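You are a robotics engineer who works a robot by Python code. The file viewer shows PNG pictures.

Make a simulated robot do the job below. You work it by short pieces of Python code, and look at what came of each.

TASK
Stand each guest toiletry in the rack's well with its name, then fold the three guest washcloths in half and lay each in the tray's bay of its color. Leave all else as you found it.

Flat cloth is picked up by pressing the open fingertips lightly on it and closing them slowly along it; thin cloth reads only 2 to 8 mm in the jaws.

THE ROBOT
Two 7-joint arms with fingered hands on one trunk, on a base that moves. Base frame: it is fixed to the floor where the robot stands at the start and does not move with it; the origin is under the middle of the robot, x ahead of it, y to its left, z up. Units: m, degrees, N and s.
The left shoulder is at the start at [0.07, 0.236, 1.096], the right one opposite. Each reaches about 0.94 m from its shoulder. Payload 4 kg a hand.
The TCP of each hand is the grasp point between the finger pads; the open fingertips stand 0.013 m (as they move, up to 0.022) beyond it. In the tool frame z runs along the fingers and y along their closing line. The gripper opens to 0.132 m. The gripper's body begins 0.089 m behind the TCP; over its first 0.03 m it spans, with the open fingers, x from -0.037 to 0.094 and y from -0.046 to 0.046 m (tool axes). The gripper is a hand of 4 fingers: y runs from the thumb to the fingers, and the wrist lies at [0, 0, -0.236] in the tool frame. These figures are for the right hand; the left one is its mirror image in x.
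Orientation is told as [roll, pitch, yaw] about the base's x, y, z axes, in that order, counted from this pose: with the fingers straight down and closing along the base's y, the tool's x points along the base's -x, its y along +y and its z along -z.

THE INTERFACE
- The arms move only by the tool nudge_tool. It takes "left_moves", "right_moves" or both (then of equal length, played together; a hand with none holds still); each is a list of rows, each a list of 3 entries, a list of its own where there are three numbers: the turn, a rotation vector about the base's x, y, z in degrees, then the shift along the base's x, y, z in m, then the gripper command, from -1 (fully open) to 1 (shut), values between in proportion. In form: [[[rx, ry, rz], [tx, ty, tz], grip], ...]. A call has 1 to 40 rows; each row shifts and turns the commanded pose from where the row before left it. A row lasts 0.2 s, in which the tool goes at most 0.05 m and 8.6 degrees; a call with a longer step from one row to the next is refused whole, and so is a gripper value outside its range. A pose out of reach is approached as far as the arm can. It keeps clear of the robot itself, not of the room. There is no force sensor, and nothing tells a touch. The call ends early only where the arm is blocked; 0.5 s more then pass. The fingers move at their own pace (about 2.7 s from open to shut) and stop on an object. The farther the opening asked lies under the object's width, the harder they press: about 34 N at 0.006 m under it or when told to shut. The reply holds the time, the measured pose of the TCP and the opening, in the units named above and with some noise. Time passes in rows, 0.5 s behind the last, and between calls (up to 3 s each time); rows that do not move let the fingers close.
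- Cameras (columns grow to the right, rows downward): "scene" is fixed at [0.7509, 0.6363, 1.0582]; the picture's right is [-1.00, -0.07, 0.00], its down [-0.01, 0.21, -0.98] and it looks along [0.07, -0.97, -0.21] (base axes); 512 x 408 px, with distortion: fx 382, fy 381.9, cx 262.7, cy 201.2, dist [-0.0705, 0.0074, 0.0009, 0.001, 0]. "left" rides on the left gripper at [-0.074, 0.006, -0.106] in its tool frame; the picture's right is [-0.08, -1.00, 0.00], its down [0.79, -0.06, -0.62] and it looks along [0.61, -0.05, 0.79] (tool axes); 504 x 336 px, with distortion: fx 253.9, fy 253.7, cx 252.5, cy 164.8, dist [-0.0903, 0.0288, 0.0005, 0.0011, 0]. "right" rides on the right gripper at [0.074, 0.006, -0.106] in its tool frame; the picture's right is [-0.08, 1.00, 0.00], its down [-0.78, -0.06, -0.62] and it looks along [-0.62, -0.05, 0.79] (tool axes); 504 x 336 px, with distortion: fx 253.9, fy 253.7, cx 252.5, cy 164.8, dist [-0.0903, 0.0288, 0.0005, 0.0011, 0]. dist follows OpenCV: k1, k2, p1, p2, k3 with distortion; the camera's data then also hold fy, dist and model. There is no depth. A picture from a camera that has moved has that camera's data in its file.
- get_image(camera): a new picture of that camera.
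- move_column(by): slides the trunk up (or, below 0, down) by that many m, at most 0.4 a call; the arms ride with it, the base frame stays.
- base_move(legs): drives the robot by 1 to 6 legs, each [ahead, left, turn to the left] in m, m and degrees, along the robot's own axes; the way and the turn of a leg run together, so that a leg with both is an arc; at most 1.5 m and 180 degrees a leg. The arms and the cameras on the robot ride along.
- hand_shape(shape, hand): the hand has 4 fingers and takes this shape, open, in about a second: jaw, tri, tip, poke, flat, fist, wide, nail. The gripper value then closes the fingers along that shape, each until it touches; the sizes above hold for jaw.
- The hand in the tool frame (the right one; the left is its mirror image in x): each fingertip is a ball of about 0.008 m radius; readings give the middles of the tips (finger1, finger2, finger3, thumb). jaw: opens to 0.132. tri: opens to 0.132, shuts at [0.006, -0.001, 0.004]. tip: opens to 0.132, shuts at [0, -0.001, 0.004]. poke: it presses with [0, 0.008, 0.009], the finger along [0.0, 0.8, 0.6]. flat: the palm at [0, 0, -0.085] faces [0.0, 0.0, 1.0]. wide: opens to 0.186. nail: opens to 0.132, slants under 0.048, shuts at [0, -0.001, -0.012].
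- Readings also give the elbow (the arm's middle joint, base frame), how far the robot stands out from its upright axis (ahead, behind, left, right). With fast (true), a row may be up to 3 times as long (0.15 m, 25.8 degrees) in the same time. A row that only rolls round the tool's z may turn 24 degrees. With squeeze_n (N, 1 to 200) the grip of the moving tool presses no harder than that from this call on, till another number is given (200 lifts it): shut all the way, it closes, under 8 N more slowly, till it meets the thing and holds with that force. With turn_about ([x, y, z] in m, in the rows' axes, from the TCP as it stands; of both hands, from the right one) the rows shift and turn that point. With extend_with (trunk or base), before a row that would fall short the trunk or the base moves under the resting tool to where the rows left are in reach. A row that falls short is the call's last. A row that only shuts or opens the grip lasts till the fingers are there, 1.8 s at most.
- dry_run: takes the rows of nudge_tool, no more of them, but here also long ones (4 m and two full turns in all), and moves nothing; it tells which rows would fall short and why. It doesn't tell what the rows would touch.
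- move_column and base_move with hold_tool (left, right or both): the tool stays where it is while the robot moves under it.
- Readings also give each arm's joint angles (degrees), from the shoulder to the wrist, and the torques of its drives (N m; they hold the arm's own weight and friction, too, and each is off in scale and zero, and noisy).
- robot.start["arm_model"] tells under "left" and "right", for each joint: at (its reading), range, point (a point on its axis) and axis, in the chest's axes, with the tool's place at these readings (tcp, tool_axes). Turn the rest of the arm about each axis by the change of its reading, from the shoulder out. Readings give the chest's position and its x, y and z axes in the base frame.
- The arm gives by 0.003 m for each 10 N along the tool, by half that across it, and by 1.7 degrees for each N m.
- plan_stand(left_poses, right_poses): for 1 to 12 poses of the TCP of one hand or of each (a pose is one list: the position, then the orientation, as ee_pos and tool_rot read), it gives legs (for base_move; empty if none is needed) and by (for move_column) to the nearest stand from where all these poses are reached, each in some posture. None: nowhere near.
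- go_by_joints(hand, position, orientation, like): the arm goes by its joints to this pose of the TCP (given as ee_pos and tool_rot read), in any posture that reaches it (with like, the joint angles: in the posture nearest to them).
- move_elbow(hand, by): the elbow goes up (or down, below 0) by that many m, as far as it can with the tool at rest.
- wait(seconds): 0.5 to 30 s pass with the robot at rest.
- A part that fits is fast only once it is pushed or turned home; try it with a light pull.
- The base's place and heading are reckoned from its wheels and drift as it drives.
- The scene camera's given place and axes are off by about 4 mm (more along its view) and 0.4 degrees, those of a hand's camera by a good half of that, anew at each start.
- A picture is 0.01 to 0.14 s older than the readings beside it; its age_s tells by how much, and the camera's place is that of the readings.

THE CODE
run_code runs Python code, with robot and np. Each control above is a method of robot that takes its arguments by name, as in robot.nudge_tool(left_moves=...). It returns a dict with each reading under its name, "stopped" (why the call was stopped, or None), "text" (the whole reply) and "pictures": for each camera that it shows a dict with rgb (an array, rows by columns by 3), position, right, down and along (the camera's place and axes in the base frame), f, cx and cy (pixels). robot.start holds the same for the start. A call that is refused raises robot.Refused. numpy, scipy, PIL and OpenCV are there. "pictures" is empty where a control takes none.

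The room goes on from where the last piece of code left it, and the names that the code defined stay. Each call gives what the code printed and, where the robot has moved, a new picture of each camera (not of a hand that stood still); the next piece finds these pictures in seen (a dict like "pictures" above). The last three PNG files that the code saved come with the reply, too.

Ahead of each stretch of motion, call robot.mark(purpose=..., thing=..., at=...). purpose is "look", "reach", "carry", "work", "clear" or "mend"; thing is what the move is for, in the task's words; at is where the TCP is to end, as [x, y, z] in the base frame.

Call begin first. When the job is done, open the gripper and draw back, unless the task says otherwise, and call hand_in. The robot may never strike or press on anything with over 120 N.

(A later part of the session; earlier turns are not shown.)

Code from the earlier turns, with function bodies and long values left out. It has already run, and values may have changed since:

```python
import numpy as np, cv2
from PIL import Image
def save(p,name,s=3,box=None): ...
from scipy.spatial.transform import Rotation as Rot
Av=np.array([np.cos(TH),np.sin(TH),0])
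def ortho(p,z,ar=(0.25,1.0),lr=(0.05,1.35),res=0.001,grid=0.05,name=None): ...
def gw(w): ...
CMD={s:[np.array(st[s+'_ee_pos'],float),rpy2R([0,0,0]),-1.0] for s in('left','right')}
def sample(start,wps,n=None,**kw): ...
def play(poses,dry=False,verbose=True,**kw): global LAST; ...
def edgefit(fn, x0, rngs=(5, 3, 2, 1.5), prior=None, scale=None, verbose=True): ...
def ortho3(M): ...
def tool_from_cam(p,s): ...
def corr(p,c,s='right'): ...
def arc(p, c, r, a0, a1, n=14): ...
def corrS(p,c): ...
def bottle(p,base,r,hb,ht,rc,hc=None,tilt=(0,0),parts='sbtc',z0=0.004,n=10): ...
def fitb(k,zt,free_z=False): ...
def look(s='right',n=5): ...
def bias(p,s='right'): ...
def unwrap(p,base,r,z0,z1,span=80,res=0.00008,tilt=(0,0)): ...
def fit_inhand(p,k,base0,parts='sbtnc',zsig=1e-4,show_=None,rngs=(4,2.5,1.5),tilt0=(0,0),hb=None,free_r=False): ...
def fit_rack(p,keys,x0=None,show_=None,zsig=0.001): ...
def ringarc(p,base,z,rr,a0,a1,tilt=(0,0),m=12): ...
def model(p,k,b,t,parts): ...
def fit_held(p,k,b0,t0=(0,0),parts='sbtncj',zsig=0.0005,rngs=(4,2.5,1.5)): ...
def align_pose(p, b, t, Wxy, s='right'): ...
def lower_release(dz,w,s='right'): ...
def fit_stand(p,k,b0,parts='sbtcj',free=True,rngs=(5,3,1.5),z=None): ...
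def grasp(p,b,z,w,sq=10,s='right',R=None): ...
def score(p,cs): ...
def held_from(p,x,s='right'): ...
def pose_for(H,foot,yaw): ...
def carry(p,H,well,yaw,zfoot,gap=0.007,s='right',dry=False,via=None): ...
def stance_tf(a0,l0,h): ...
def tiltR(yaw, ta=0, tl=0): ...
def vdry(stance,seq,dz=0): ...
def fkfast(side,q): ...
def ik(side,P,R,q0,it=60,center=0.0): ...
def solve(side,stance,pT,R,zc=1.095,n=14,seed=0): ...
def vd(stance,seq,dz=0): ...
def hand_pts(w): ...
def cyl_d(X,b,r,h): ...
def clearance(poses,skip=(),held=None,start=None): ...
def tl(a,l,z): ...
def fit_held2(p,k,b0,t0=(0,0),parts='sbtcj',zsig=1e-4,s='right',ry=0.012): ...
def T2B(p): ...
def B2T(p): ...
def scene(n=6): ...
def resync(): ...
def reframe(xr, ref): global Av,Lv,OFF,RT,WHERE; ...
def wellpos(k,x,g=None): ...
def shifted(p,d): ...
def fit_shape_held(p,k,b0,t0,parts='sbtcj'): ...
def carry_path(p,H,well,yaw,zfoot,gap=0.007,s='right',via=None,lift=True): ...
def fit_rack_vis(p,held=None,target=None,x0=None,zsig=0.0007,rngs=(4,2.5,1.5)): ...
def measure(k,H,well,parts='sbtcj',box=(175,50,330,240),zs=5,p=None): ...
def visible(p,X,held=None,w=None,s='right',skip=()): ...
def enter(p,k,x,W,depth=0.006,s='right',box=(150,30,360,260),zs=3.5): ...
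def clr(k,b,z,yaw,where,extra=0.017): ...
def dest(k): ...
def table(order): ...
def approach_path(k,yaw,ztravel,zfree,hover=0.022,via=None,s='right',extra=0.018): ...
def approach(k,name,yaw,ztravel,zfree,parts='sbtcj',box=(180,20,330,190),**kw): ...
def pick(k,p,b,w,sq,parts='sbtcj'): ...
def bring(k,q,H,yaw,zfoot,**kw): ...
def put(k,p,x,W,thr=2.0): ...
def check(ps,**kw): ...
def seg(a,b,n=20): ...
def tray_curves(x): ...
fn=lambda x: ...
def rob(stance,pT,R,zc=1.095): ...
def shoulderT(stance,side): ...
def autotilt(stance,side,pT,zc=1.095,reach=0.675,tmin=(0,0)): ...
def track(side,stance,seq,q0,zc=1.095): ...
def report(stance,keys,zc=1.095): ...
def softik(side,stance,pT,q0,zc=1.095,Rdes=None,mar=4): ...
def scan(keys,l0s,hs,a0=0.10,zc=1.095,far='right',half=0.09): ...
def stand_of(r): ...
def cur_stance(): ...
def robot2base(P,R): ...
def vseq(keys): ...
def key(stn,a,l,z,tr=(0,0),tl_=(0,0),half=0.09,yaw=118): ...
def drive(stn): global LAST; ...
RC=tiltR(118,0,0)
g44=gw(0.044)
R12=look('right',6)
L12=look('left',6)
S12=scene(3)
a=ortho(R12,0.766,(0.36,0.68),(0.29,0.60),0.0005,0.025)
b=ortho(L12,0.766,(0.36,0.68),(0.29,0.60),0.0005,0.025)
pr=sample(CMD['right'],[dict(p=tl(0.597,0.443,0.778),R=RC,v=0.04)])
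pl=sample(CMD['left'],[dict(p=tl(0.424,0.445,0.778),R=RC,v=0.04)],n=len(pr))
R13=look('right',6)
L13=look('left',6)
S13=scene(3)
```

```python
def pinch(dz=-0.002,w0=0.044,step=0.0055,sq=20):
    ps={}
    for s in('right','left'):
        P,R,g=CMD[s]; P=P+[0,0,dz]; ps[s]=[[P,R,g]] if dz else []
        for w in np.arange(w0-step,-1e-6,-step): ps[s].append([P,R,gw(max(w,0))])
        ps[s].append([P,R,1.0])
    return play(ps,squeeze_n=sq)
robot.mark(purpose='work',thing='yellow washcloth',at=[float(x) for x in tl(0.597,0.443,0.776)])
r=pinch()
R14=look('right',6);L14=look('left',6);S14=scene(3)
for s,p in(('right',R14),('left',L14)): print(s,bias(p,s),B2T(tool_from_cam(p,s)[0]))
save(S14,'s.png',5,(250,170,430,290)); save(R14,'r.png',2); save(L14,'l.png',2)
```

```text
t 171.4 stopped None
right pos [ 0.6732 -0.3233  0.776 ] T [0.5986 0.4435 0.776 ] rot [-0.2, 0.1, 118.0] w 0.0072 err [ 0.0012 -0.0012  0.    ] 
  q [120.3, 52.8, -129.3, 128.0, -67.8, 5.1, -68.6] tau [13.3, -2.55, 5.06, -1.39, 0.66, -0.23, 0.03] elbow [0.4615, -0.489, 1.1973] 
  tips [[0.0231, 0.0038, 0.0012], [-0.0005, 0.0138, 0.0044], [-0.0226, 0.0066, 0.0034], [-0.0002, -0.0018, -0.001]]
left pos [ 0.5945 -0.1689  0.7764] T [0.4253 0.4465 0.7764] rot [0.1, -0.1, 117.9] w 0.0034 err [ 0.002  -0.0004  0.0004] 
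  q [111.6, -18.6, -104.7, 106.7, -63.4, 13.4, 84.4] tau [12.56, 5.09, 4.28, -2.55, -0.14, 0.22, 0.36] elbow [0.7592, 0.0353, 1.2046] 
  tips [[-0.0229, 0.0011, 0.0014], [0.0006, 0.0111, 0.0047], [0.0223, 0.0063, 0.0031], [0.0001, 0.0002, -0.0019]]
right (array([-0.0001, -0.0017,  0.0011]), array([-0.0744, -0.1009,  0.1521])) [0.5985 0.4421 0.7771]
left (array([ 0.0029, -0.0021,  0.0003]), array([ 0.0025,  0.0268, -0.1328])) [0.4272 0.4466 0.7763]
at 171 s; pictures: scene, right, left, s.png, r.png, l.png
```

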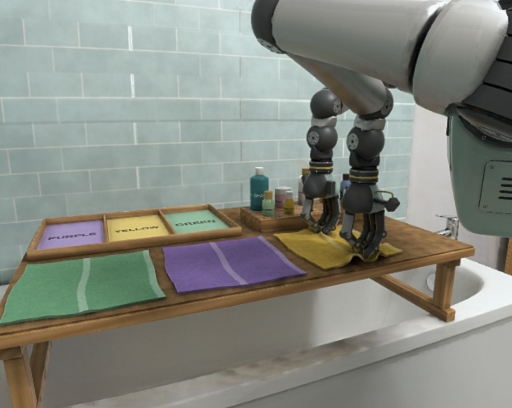

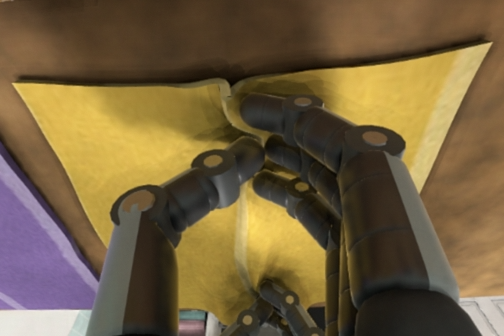

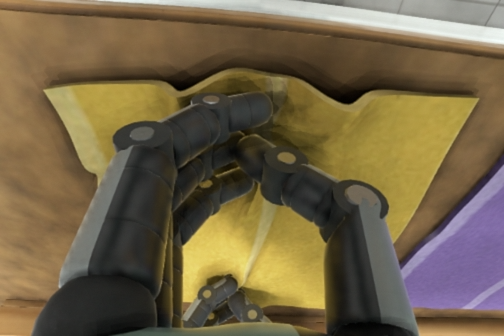

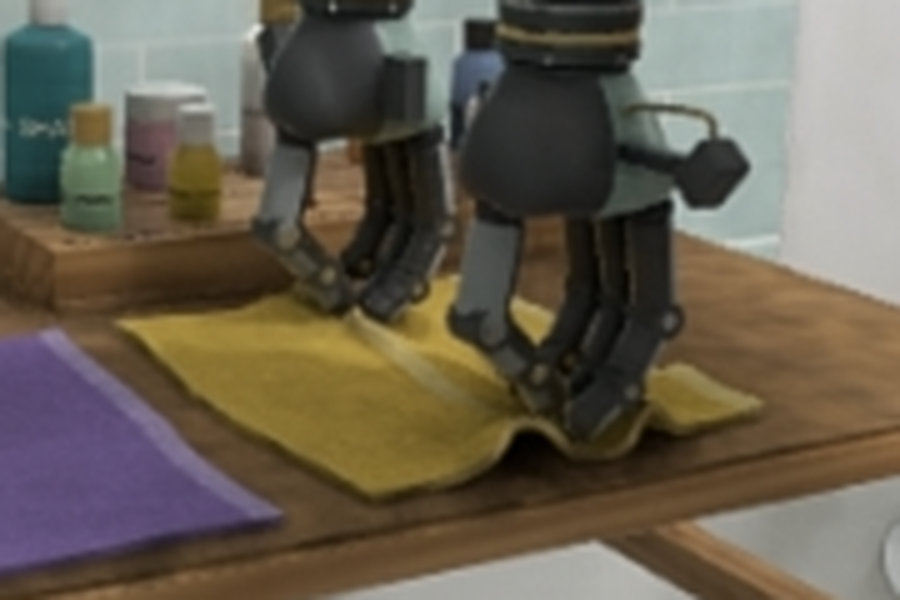

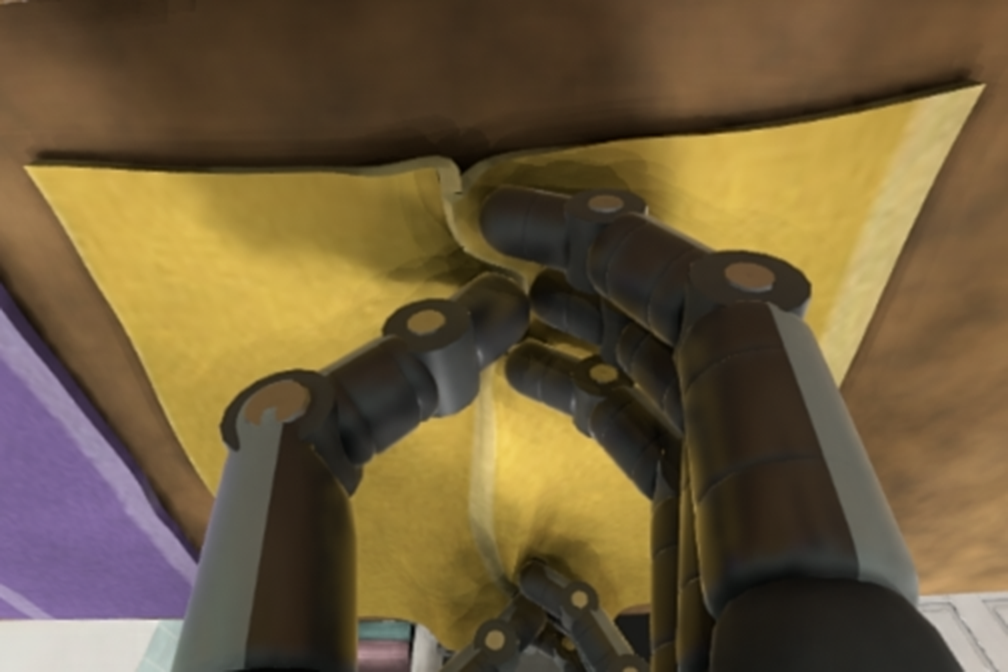

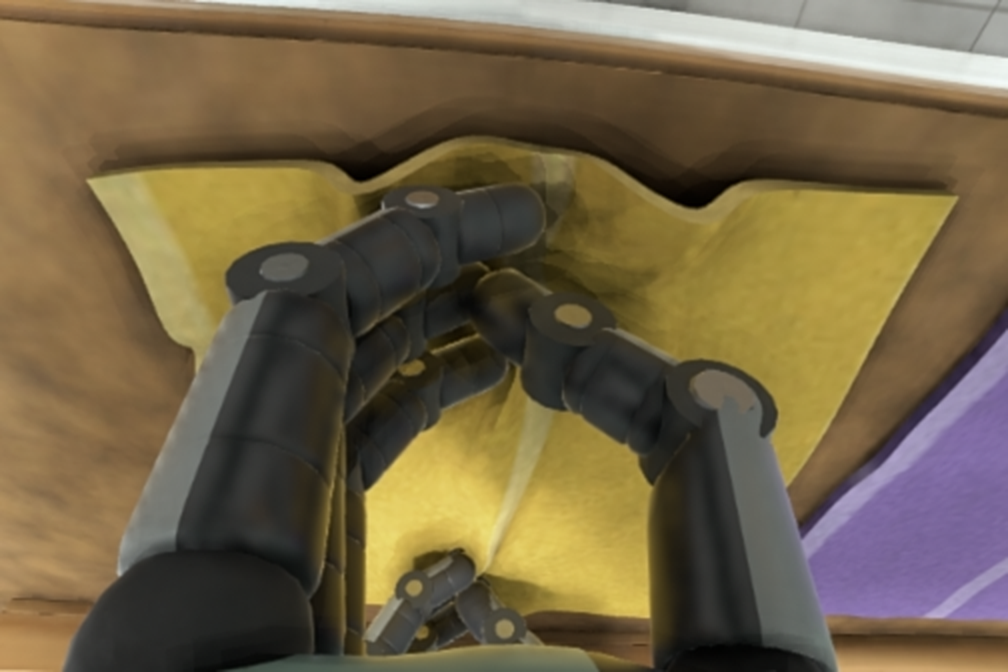

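```python
def both(wr,wl,dry=False,**kw):
    n=max(len(sample(CMD['right'],wr)),len(sample(CMD['left'],wl)))
    return play({'right':sample(CMD['right'],wr,n=n),'left':sample(CMD['left'],wl,n=n)},dry=dry,**kw)
def pics(box=(250,130,450,290),s=5):
    global RR,LL_,SS
    RR=look('right',5);LL_=look('left',5);SS=scene(3)
    for sd,p in(('right',RR),('left',LL_)): print(sd,B2T(tool_from_cam(p,sd)[0]))
    save(SS,'s.png',s,box); save(RR,'r.png',2); save(LL_,'l.png',2)
robot.mark(purpose='work',thing='yellow washcloth',at=[float(x) for x in tl(0.597,0.443,0.92)])
r=both([dict(p=tl(0.597,0.443,0.816),v=0.05)],[dict(p=tl(0.424,0.445,0.816),v=0.05)])
pics()
```

```text
t 172.9 stopped None
right pos [ 0.6724 -0.3236  0.8148] T [0.5985 0.4427 0.8148] rot [-0.4, 0.1, 118.0] w 0.0 err [ 0.0004 -0.0015 -0.0012] 
  q [124.9, 53.9, -126.6, 129.2, -71.6, 10.3, -68.0] tau [13.8, -3.86, 5.73, -1.98, 0.08, 0.01, 0.02] elbow [0.4506, -0.4857, 1.2066] 
  tips [[0.0228, -0.0022, 0.0012], [0.0006, 0.0126, 0.0069], [-0.023, -0.0004, 0.0009], [0.0004, 0.0027, -0.0012]]
left pos [ 0.5928 -0.1684  0.8161] T [0.4241 0.4453 0.8161] rot [0.0, -0.2, 118.0] w 0.0001 err [0.0003 0.0001 0.0001] 
  q [115.0, -16.6, -99.8, 108.0, -66.2, 17.4, 84.8] tau [13.19, 5.78, 5.23, -3.89, 0.01, -0.22, 0.28] elbow [0.7587, 0.048, 1.228] 
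  tips [[-0.023, -0.0032, 0.0009], [0.0008, 0.0114, 0.007], [0.0234, -0.0031, 0.0007], [0.0003, 0.0029, -0.0021]]
right [0.5997 0.441  0.8138]
left [0.4267 0.4472 0.8154]
at 177 s; pictures: scene, right, left, s.png, r.png, l.png
```

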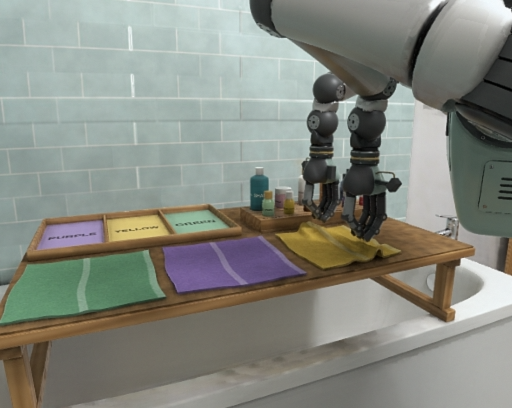

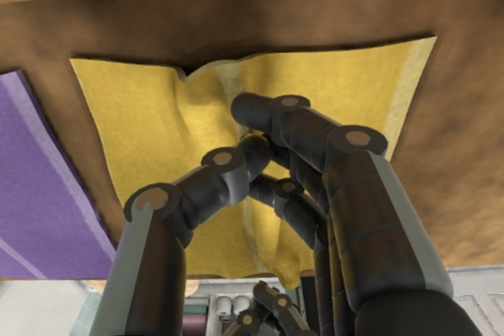

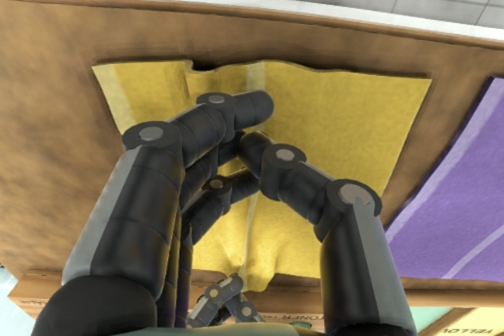

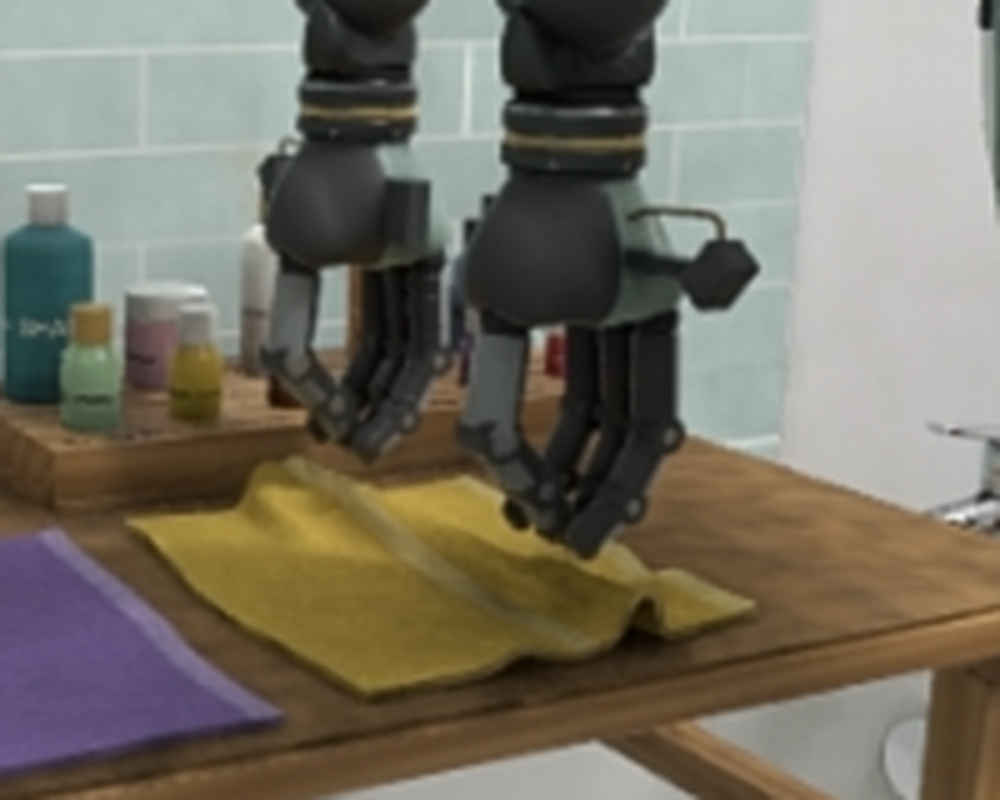

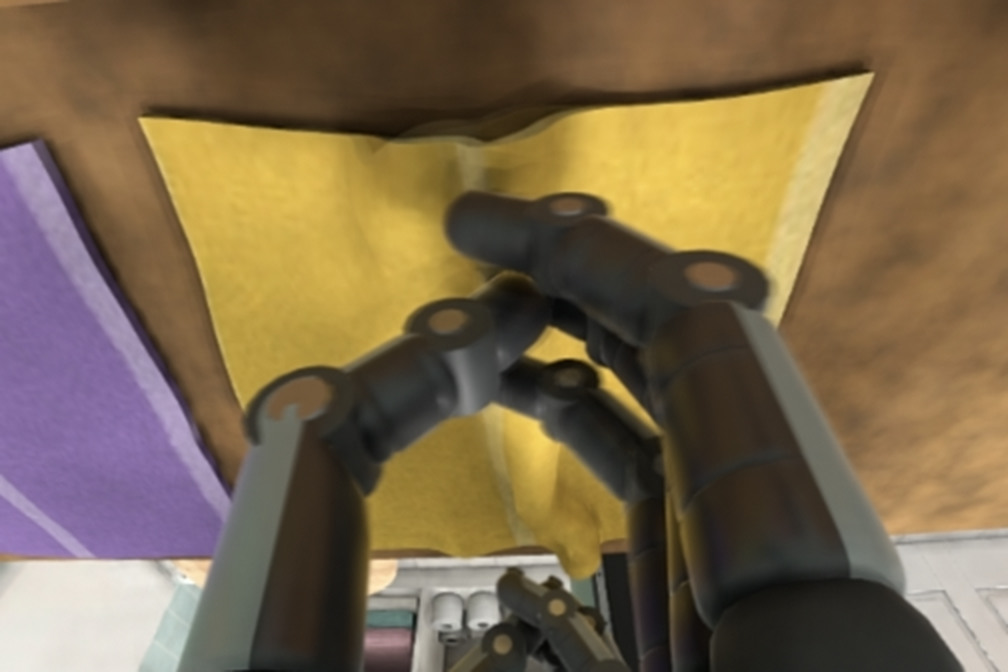

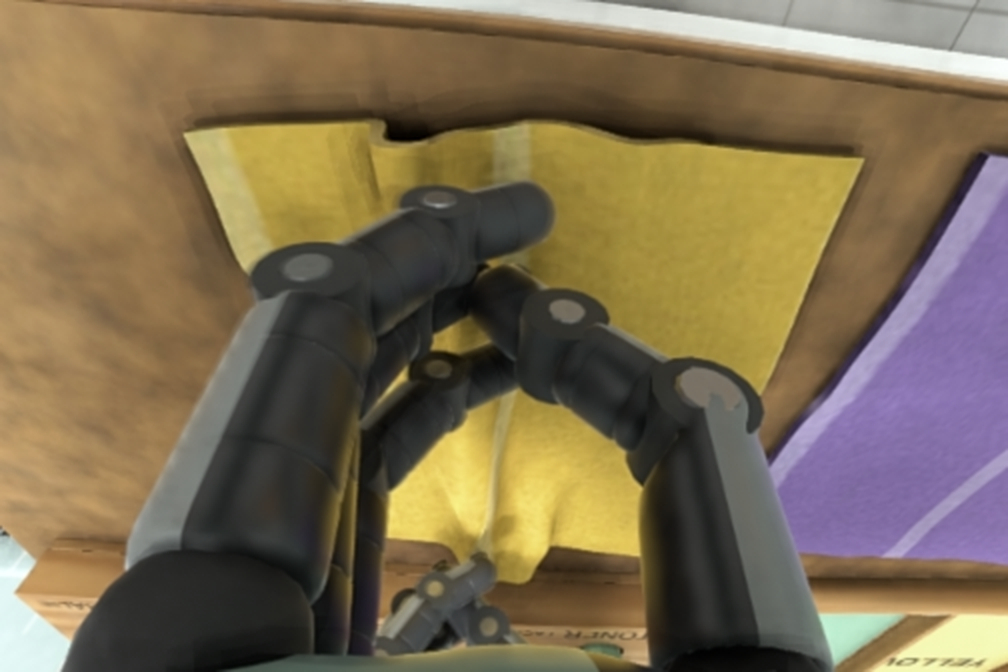

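```python
R15=look('right',5);L15=look('left',5);S15=scene(3)
ims=[]
for pa,pb in((R14,L14),(R15,L15)):
    a=ortho(pa,0.766,(0.36,0.68),(0.29,0.60),0.0006,0.025); b=ortho(pb,0.766,(0.36,0.68),(0.29,0.60),0.0006,0.025); ims.append(np.hstack([a,b]))
Image.fromarray(np.vstack(ims)).save('o.png')
save(S15,'s.png',6,(255,185,420,285))
save(R14,'r.png',7,(190,60,330,200))
```

```text
at 183 s; pictures: o.png, s.png, r.png
```

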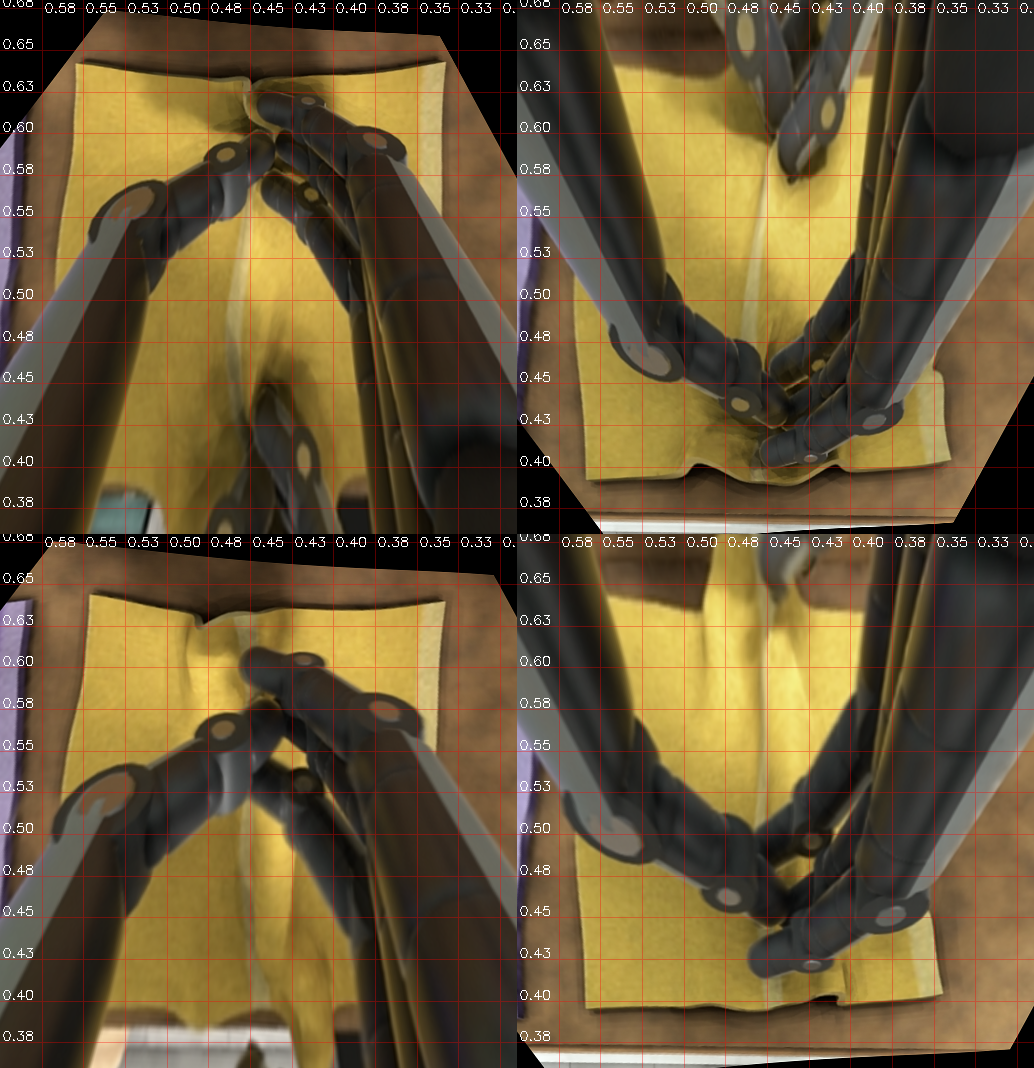

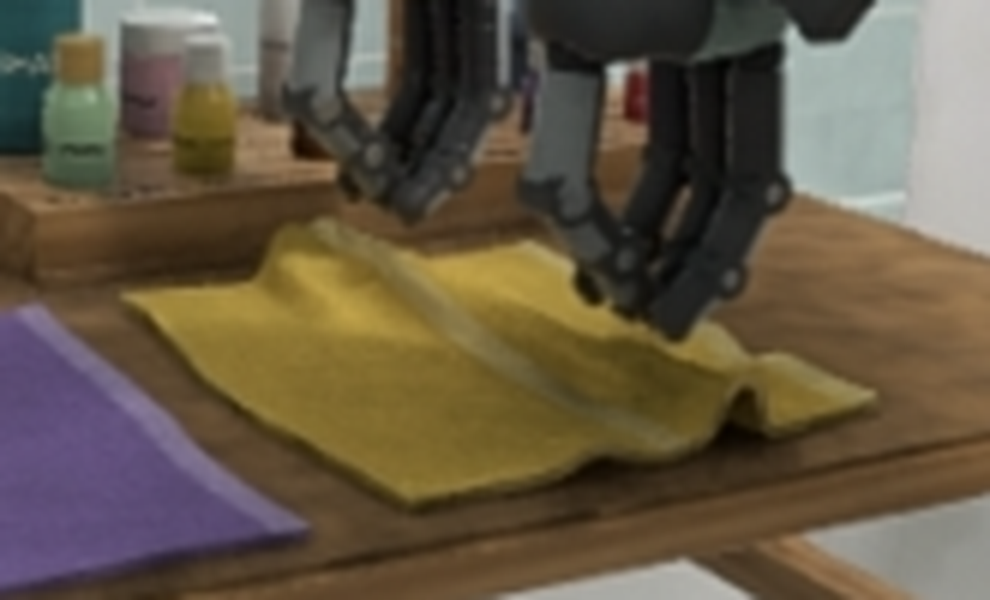

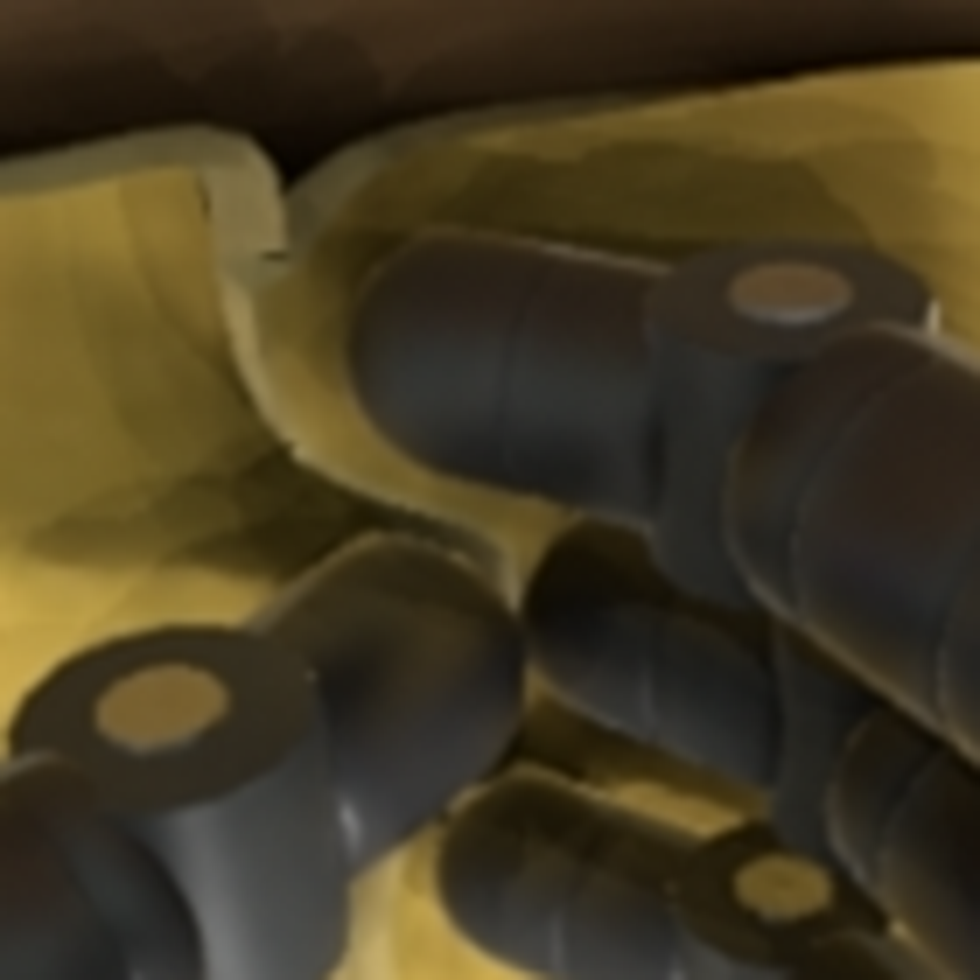

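```python
robot.mark(purpose='mend',thing='yellow washcloth',at=[float(x) for x in tl(0.597,0.441,0.80)])
g=gw(0.10)
r=play({'right':[[tl(0.597,0.441,0.812),RC,g]]*8,'left':[[tl(0.426,0.448,0.812),RC,g]]*8})
R16=look('right',4);L16=look('left',4);S16=scene(2)
a=ortho(R16,0.766,(0.36,0.68),(0.29,0.60),0.0005,0.025); b=ortho(L16,0.766,(0.36,0.68),(0.29,0.60),0.0005,0.025)
Image.fromarray(np.hstack([a,b])).save('o.png')
save(S16,'s.png',6,(255,185,420,285))
```

```text
t 184.8 stopped None
right pos [ 0.6691 -0.3233  0.8092] T [0.5967 0.4399 0.8092] rot [-0.4, 0.0, 118.0] w 0.0994 err [-0.0011 -0.0002 -0.0028] 
  q [124.5, 54.3, -126.9, 129.7, -71.5, 9.6, -68.0] tau [14.1, -3.58, 5.89, -1.54, 0.05, -0.01, 0.06] elbow [0.4491, -0.4887, 1.2046] 
  tips [[0.0228, 0.0589, 0.0045], [0.0004, 0.0578, 0.0057], [-0.0232, 0.0579, 0.0048], [-0.0012, -0.06, 0.0027]]
left pos [ 0.5983 -0.1688  0.8135] T [0.427  0.4499 0.8135] rot [0.0, -0.2, 118.0] w 0.099 err [0.0022 0.     0.0015] 
  q [114.6, -16.5, -100.5, 107.6, -65.9, 17.1, 84.2] tau [13.39, 5.76, 6.25, -3.83, -0.08, -0.17, 0.31] elbow [0.7609, 0.0478, 1.2246] 
  tips [[-0.0235, 0.0567, 0.0068], [0.0008, 0.0584, 0.0053], [0.0232, 0.0579, 0.0051], [0.0007, -0.0604, 0.0028]]
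at 185 s; pictures: scene, right, left, o.png, s.png
```

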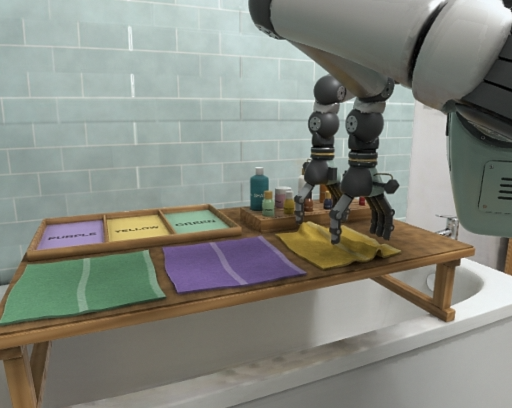

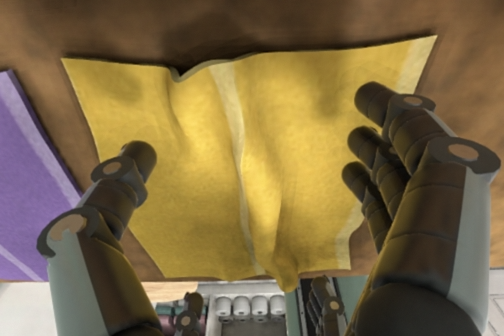

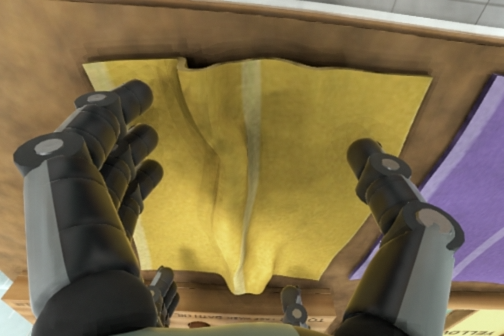

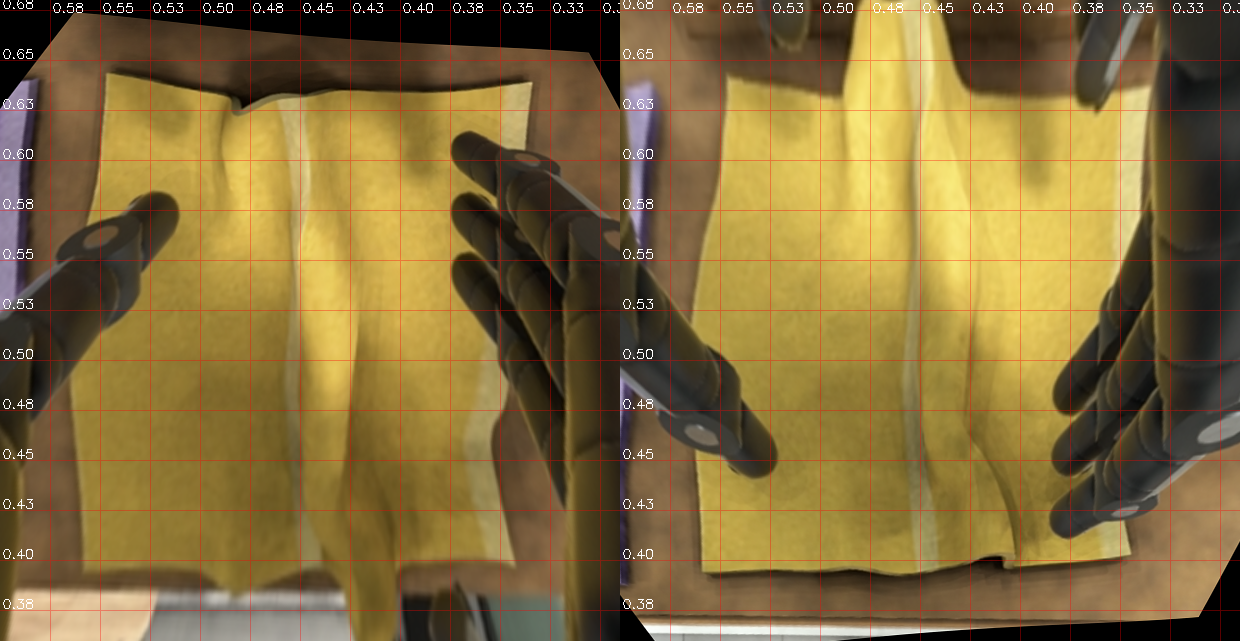

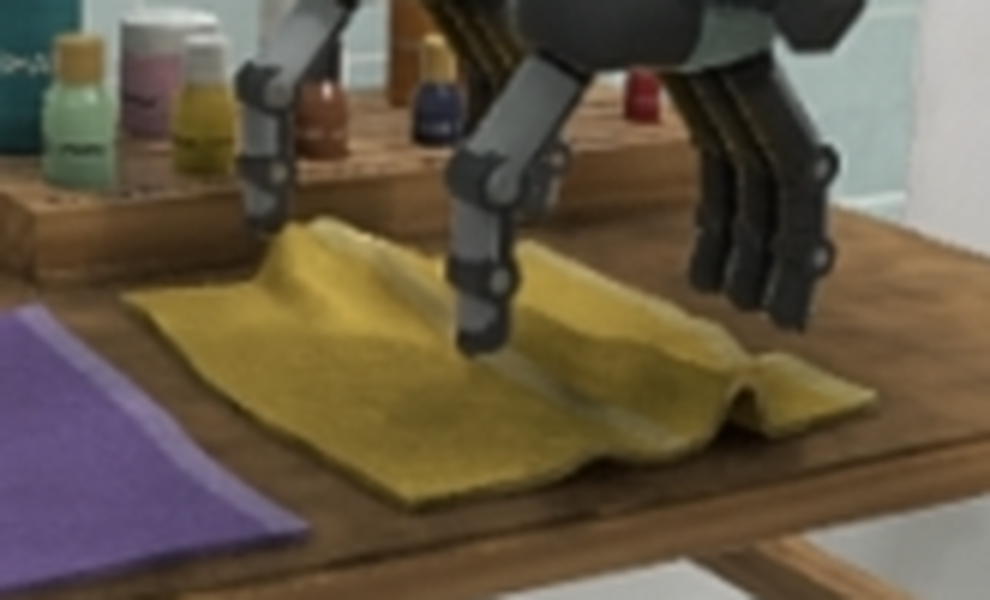

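```python
RC1=tiltR(118,0,-1.2)
ps={}
for s,(a_,l_,dl) in(('right',(0.598,0.442,0.0)),('left',(0.428,0.447,-0.003))):
    ps[s]=sample(CMD[s],[dict(p=tl(a_,l_,0.776),R=RC1,v=0.05)],n=5)
    for k,w in enumerate(np.linspace(0.10,0.132,7)[1:]): ps[s].append([tl(a_,l_+dl*(k+1)/6,0.776),RC1,gw(w)])
r=play(ps)
R17=look('right',4);L17=look('left',4);S17=scene(2)
for sd,p in(('right',R17),('left',L17)): print(sd,B2T(tool_from_cam(p,sd)[0]))
a=ortho(R17,0.766,(0.36,0.68),(0.29,0.60),0.0005,0.025); b=ortho(L17,0.766,(0.36,0.68),(0.29,0.60),0.0005,0.025)
Image.fromarray(np.hstack([a,b])).save('o.png')
save(S17,'s.png',6,(255,185,420,285))
```

```text
t 188.7 stopped None
right pos [ 0.6721 -0.325   0.7756] T [0.5996 0.4418 0.7756] rot [0.4, 0.0, 118.1] w 0.1321 err [ 0.0005 -0.0015 -0.0004] 
  q [120.4, 52.3, -129.4, 127.5, -68.1, 5.8, -68.8] tau [13.11, -2.28, 4.49, -0.55, 0.03, -0.06, 0.08] elbow [0.4666, -0.4841, 1.1954] 
  tips [[0.0226, 0.0742, 0.0047], [0.0003, 0.0767, 0.0054], [-0.023, 0.0755, 0.0049], [0.0001, -0.0751, 0.0039]]
left pos [ 0.5945 -0.1731  0.7774] T [0.429  0.4445 0.7774] rot [0.8, -0.3, 117.9] w 0.1316 err [ 0.001  -0.0006  0.0014] 
  q [111.5, -18.3, -104.7, 106.3, -62.8, 13.8, 83.9] tau [12.94, 4.27, 5.67, -3.27, 0.45, 0.09, 0.3] elbow [0.7643, 0.0368, 1.2038] 
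  tips [[-0.0234, 0.0741, 0.0053], [0.0006, 0.0736, 0.005], [0.0238, 0.0746, 0.0048], [-0.0003, -0.0742, 0.0041]]
right [0.601  0.4421 0.7772]
left [0.4292 0.4462 0.7772]
at 189 s; pictures: scene, right, left, o.png, s.png
```

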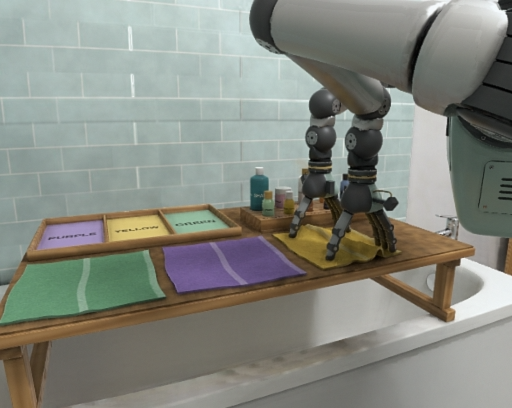

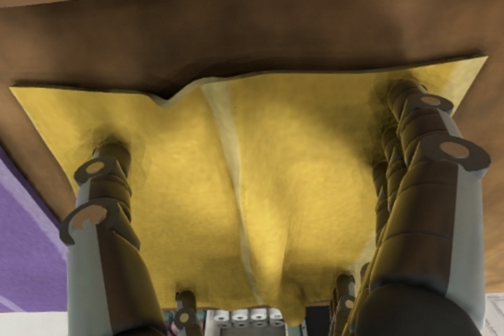

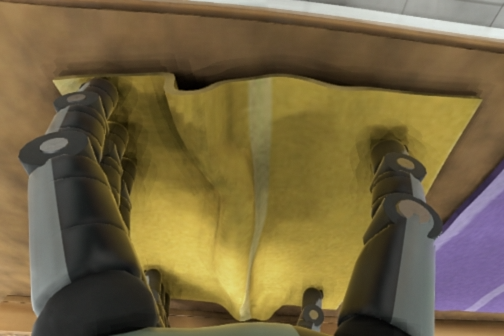

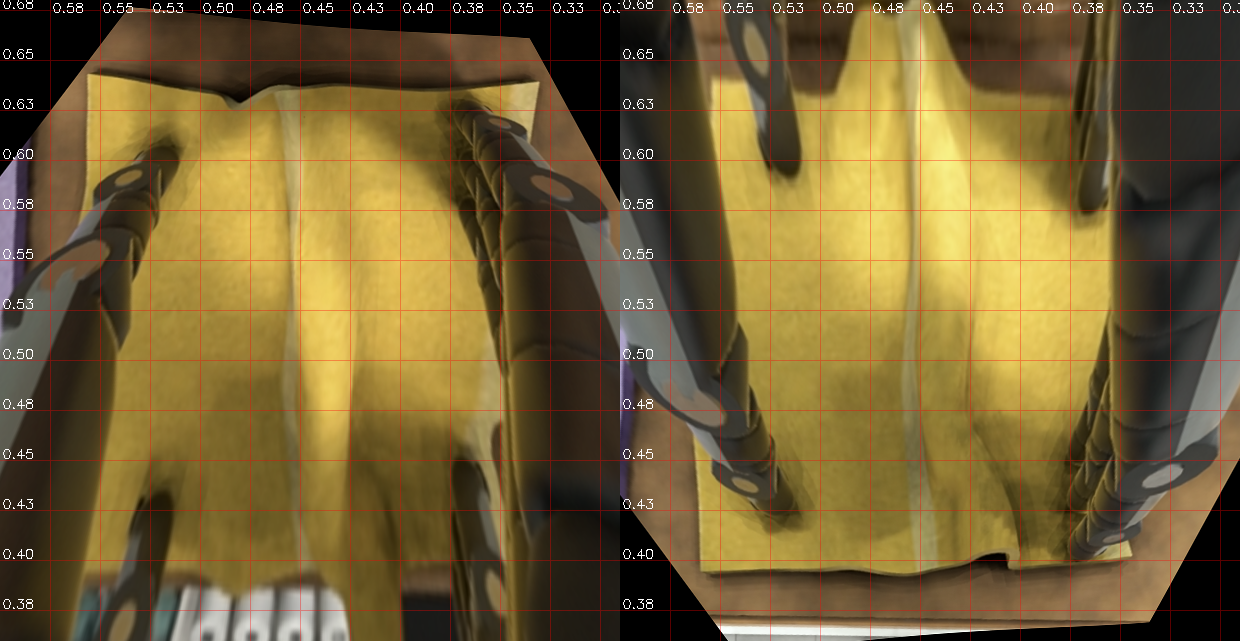

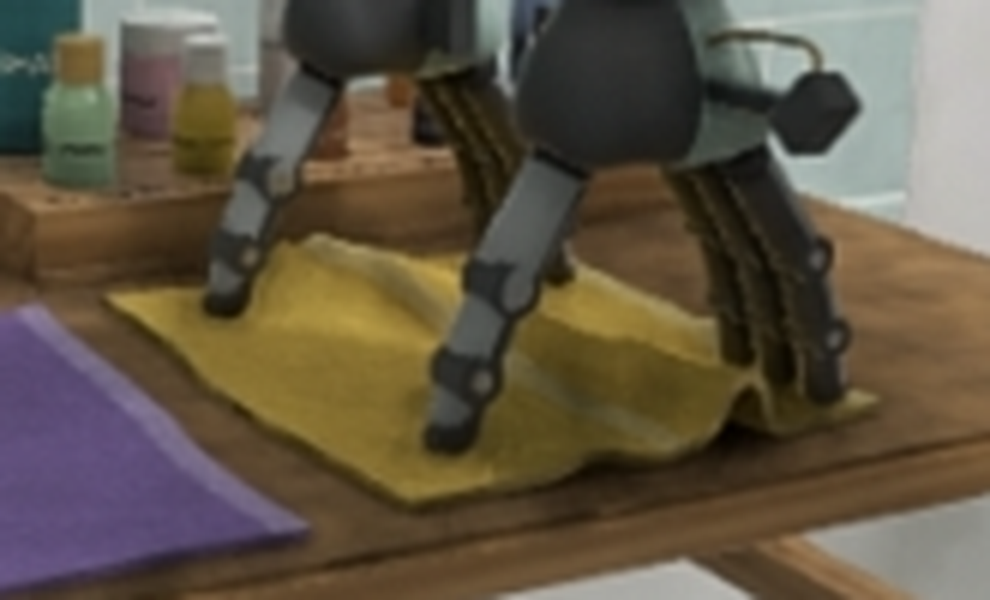

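```python
ps={}
g80=gw(0.08)
for s,(a_,l_) in(('right',(0.594,0.4445)),('left',(0.447,0.455))):
    P0=CMD[s][0]
    ps[s]=[[P0+[0,0,0.008],RC1,-1.0]]
    P1=tl(a_,l_,0.786)
    ps[s]+=[[P0+[0,0,0.008]+(P1-P0-[0,0,0.008])*k/6,RC1,g80] for k in range(1,7)]
    ps[s]+=[[tl(a_,l_,z),RC1,g80] for z in(0.783,0.778,0.775,0.7735)]
r=play(ps)
R18=look('right',4);L18=look('left',4);S18=scene(2)
for sd,p in(('right',R18),('left',L18)): print(sd,B2T(tool_from_cam(p,sd)[0]))
a=ortho(R18,0.766,(0.36,0.68),(0.29,0.60),0.0005,0.025); b=ortho(L18,0.766,(0.36,0.68),(0.29,0.60),0.0005,0.025)
Image.fromarray(np.hstack([a,b])).save('o.png')
save(S18,'s.png',6,(255,185,420,285))
```

```text
t 191.4 stopped None
right pos [ 0.6728 -0.3196  0.7751] T [0.5951 0.4449 0.7751] rot [1.0, 0.2, 118.1] w 0.0794 err [ 0.0009 -0.0008  0.0016] 
  q [119.6, 51.2, -128.6, 127.6, -68.5, 5.8, -67.4] tau [11.16, -2.82, 2.9, -0.51, 0.07, 0.26, 0.04] elbow [0.4723, -0.4828, 1.1938] 
  tips [[0.0227, 0.0483, 0.006], [-0.0003, 0.0475, 0.0051], [-0.0228, 0.0485, 0.0052], [-0.0002, -0.0501, 0.0035]]
left pos [ 0.6141 -0.1821  0.7771] T [0.4462 0.4576 0.7771] rot [1.1, -0.1, 118.0] w 0.0797 err [0.0019 0.002  0.0036] 
  q [111.0, -17.7, -106.1, 102.9, -62.5, 14.8, 80.0] tau [12.12, 4.29, 4.25, -3.35, 0.2, -0.22, 0.35] elbow [0.7665, 0.0375, 1.201] 
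  tips [[-0.0223, 0.0478, 0.0043], [0.0002, 0.0481, 0.005], [0.0234, 0.0482, 0.0046], [0.0001, -0.0502, 0.0029]]
right [0.5953 0.4443 0.7754]
left [0.449  0.458  0.7756]
at 191 s; pictures: scene, right, left, o.png, s.png
```

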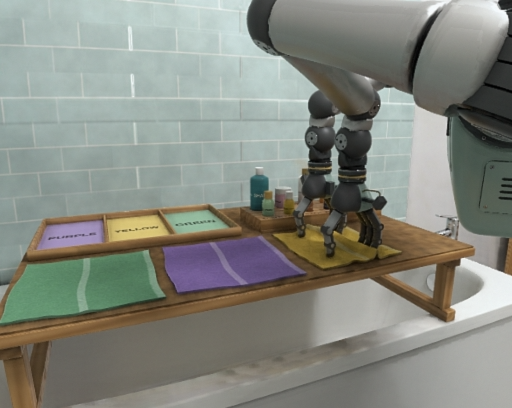

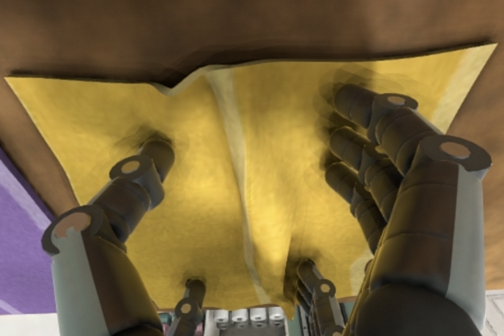

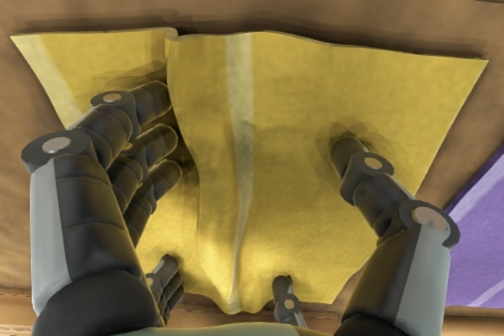

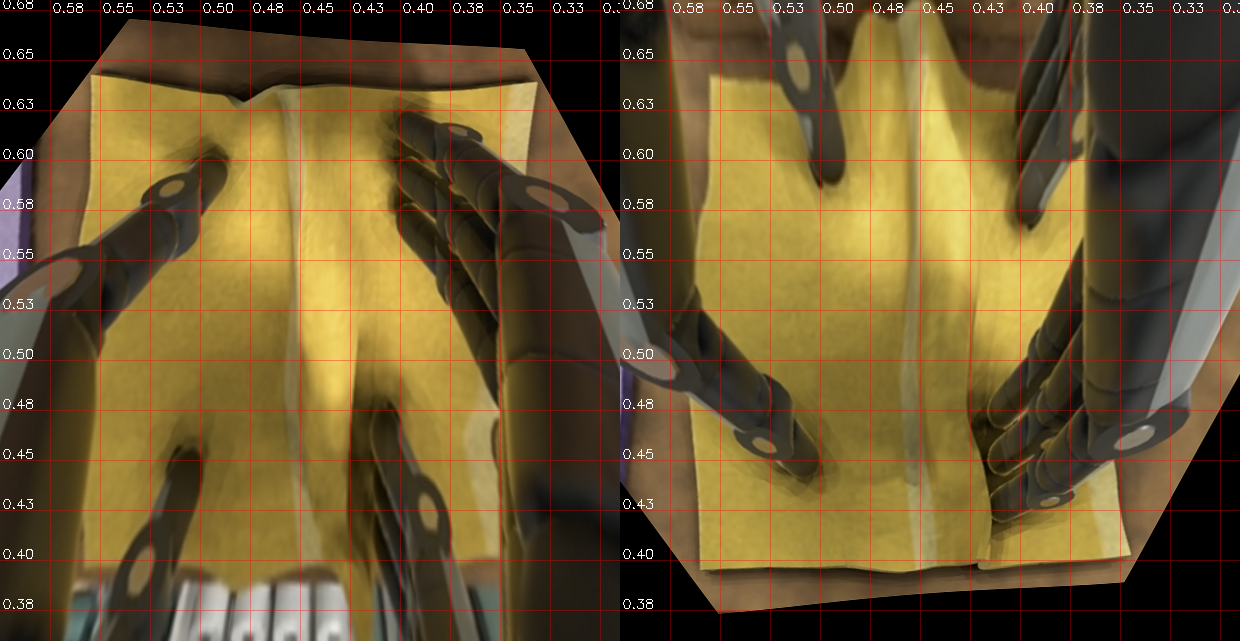

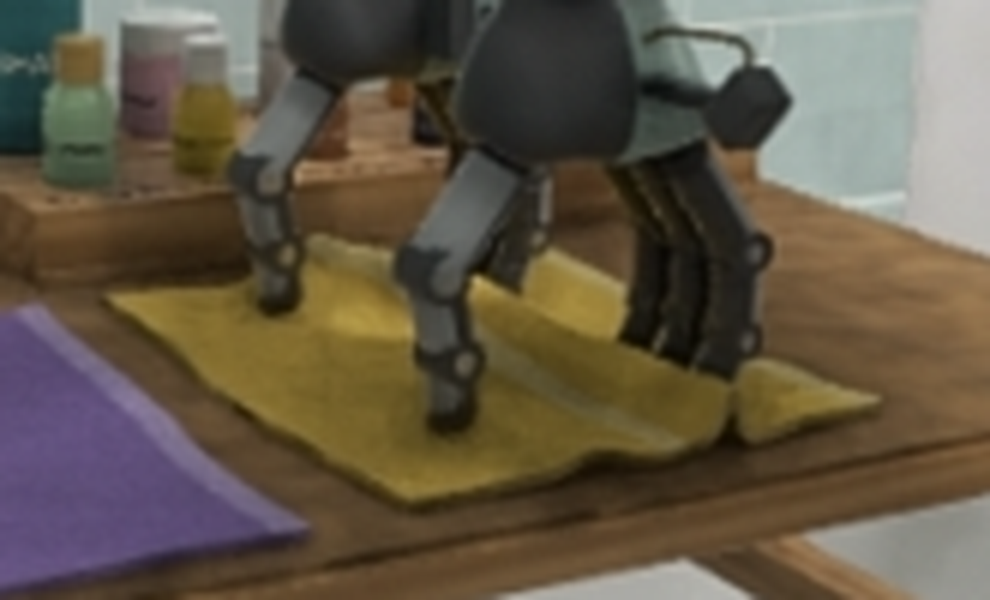

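```python
def pinch(dz=(0,0),w0=0.08,w1=0.002,n=16,sq=14,shut=False):
    ps={}
    for s,d in zip(('right','left'),dz):
        P,R,g=CMD[s]; P=P+[0,0,d]; ps[s]=[]
        for w in np.linspace(w0,w1,n+1)[1:]: ps[s].append([P,R,gw(w)])
        if shut: ps[s].append([P,R,1.0])
    return play(ps,squeeze_n=sq)
r=pinch(dz=(0,-0.001))
pics((255,165,420,285),6)
```

```text
t 196.3 stopped None
right pos [ 0.6694 -0.3212  0.7753] T [0.5949 0.4412 0.7753] rot [1.7, 0.0, 118.0] w 0.0196 err [-0.0025 -0.0024  0.0018] 
  q [119.6, 50.9, -128.8, 127.5, -68.9, 6.1, -67.4] tau [12.45, -2.87, 6.47, -2.33, 3.37, -0.89, 0.05] elbow [0.4742, -0.4805, 1.1962] 
  tips [[0.0233, 0.0198, 0.0042], [-0.0002, 0.0225, 0.0047], [-0.0234, 0.0167, 0.004], [-0.0003, -0.0046, -0.0017]]
left pos [ 0.6112 -0.1852  0.7769] T [0.4475 0.4536 0.7769] rot [1.5, -0.1, 118.0] w 0.0151 err [-0.001  -0.0011  0.0044] 
  q [110.8, -17.5, -106.1, 102.9, -62.2, 14.7, 79.9] tau [13.4, 5.52, 2.07, -2.9, -0.98, -0.27, 0.38] elbow [0.7663, 0.041, 1.2005] 
  tips [[-0.023, 0.0109, 0.0029], [-0.0006, 0.0183, 0.0055], [0.0229, 0.0135, 0.0035], [-0.0001, -0.0114, 0.0012]]
right [0.5948 0.4405 0.775 ]
left [0.4481 0.4556 0.7751]
at 196 s; pictures: scene, right, left, s.png, r.png, l.png
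```

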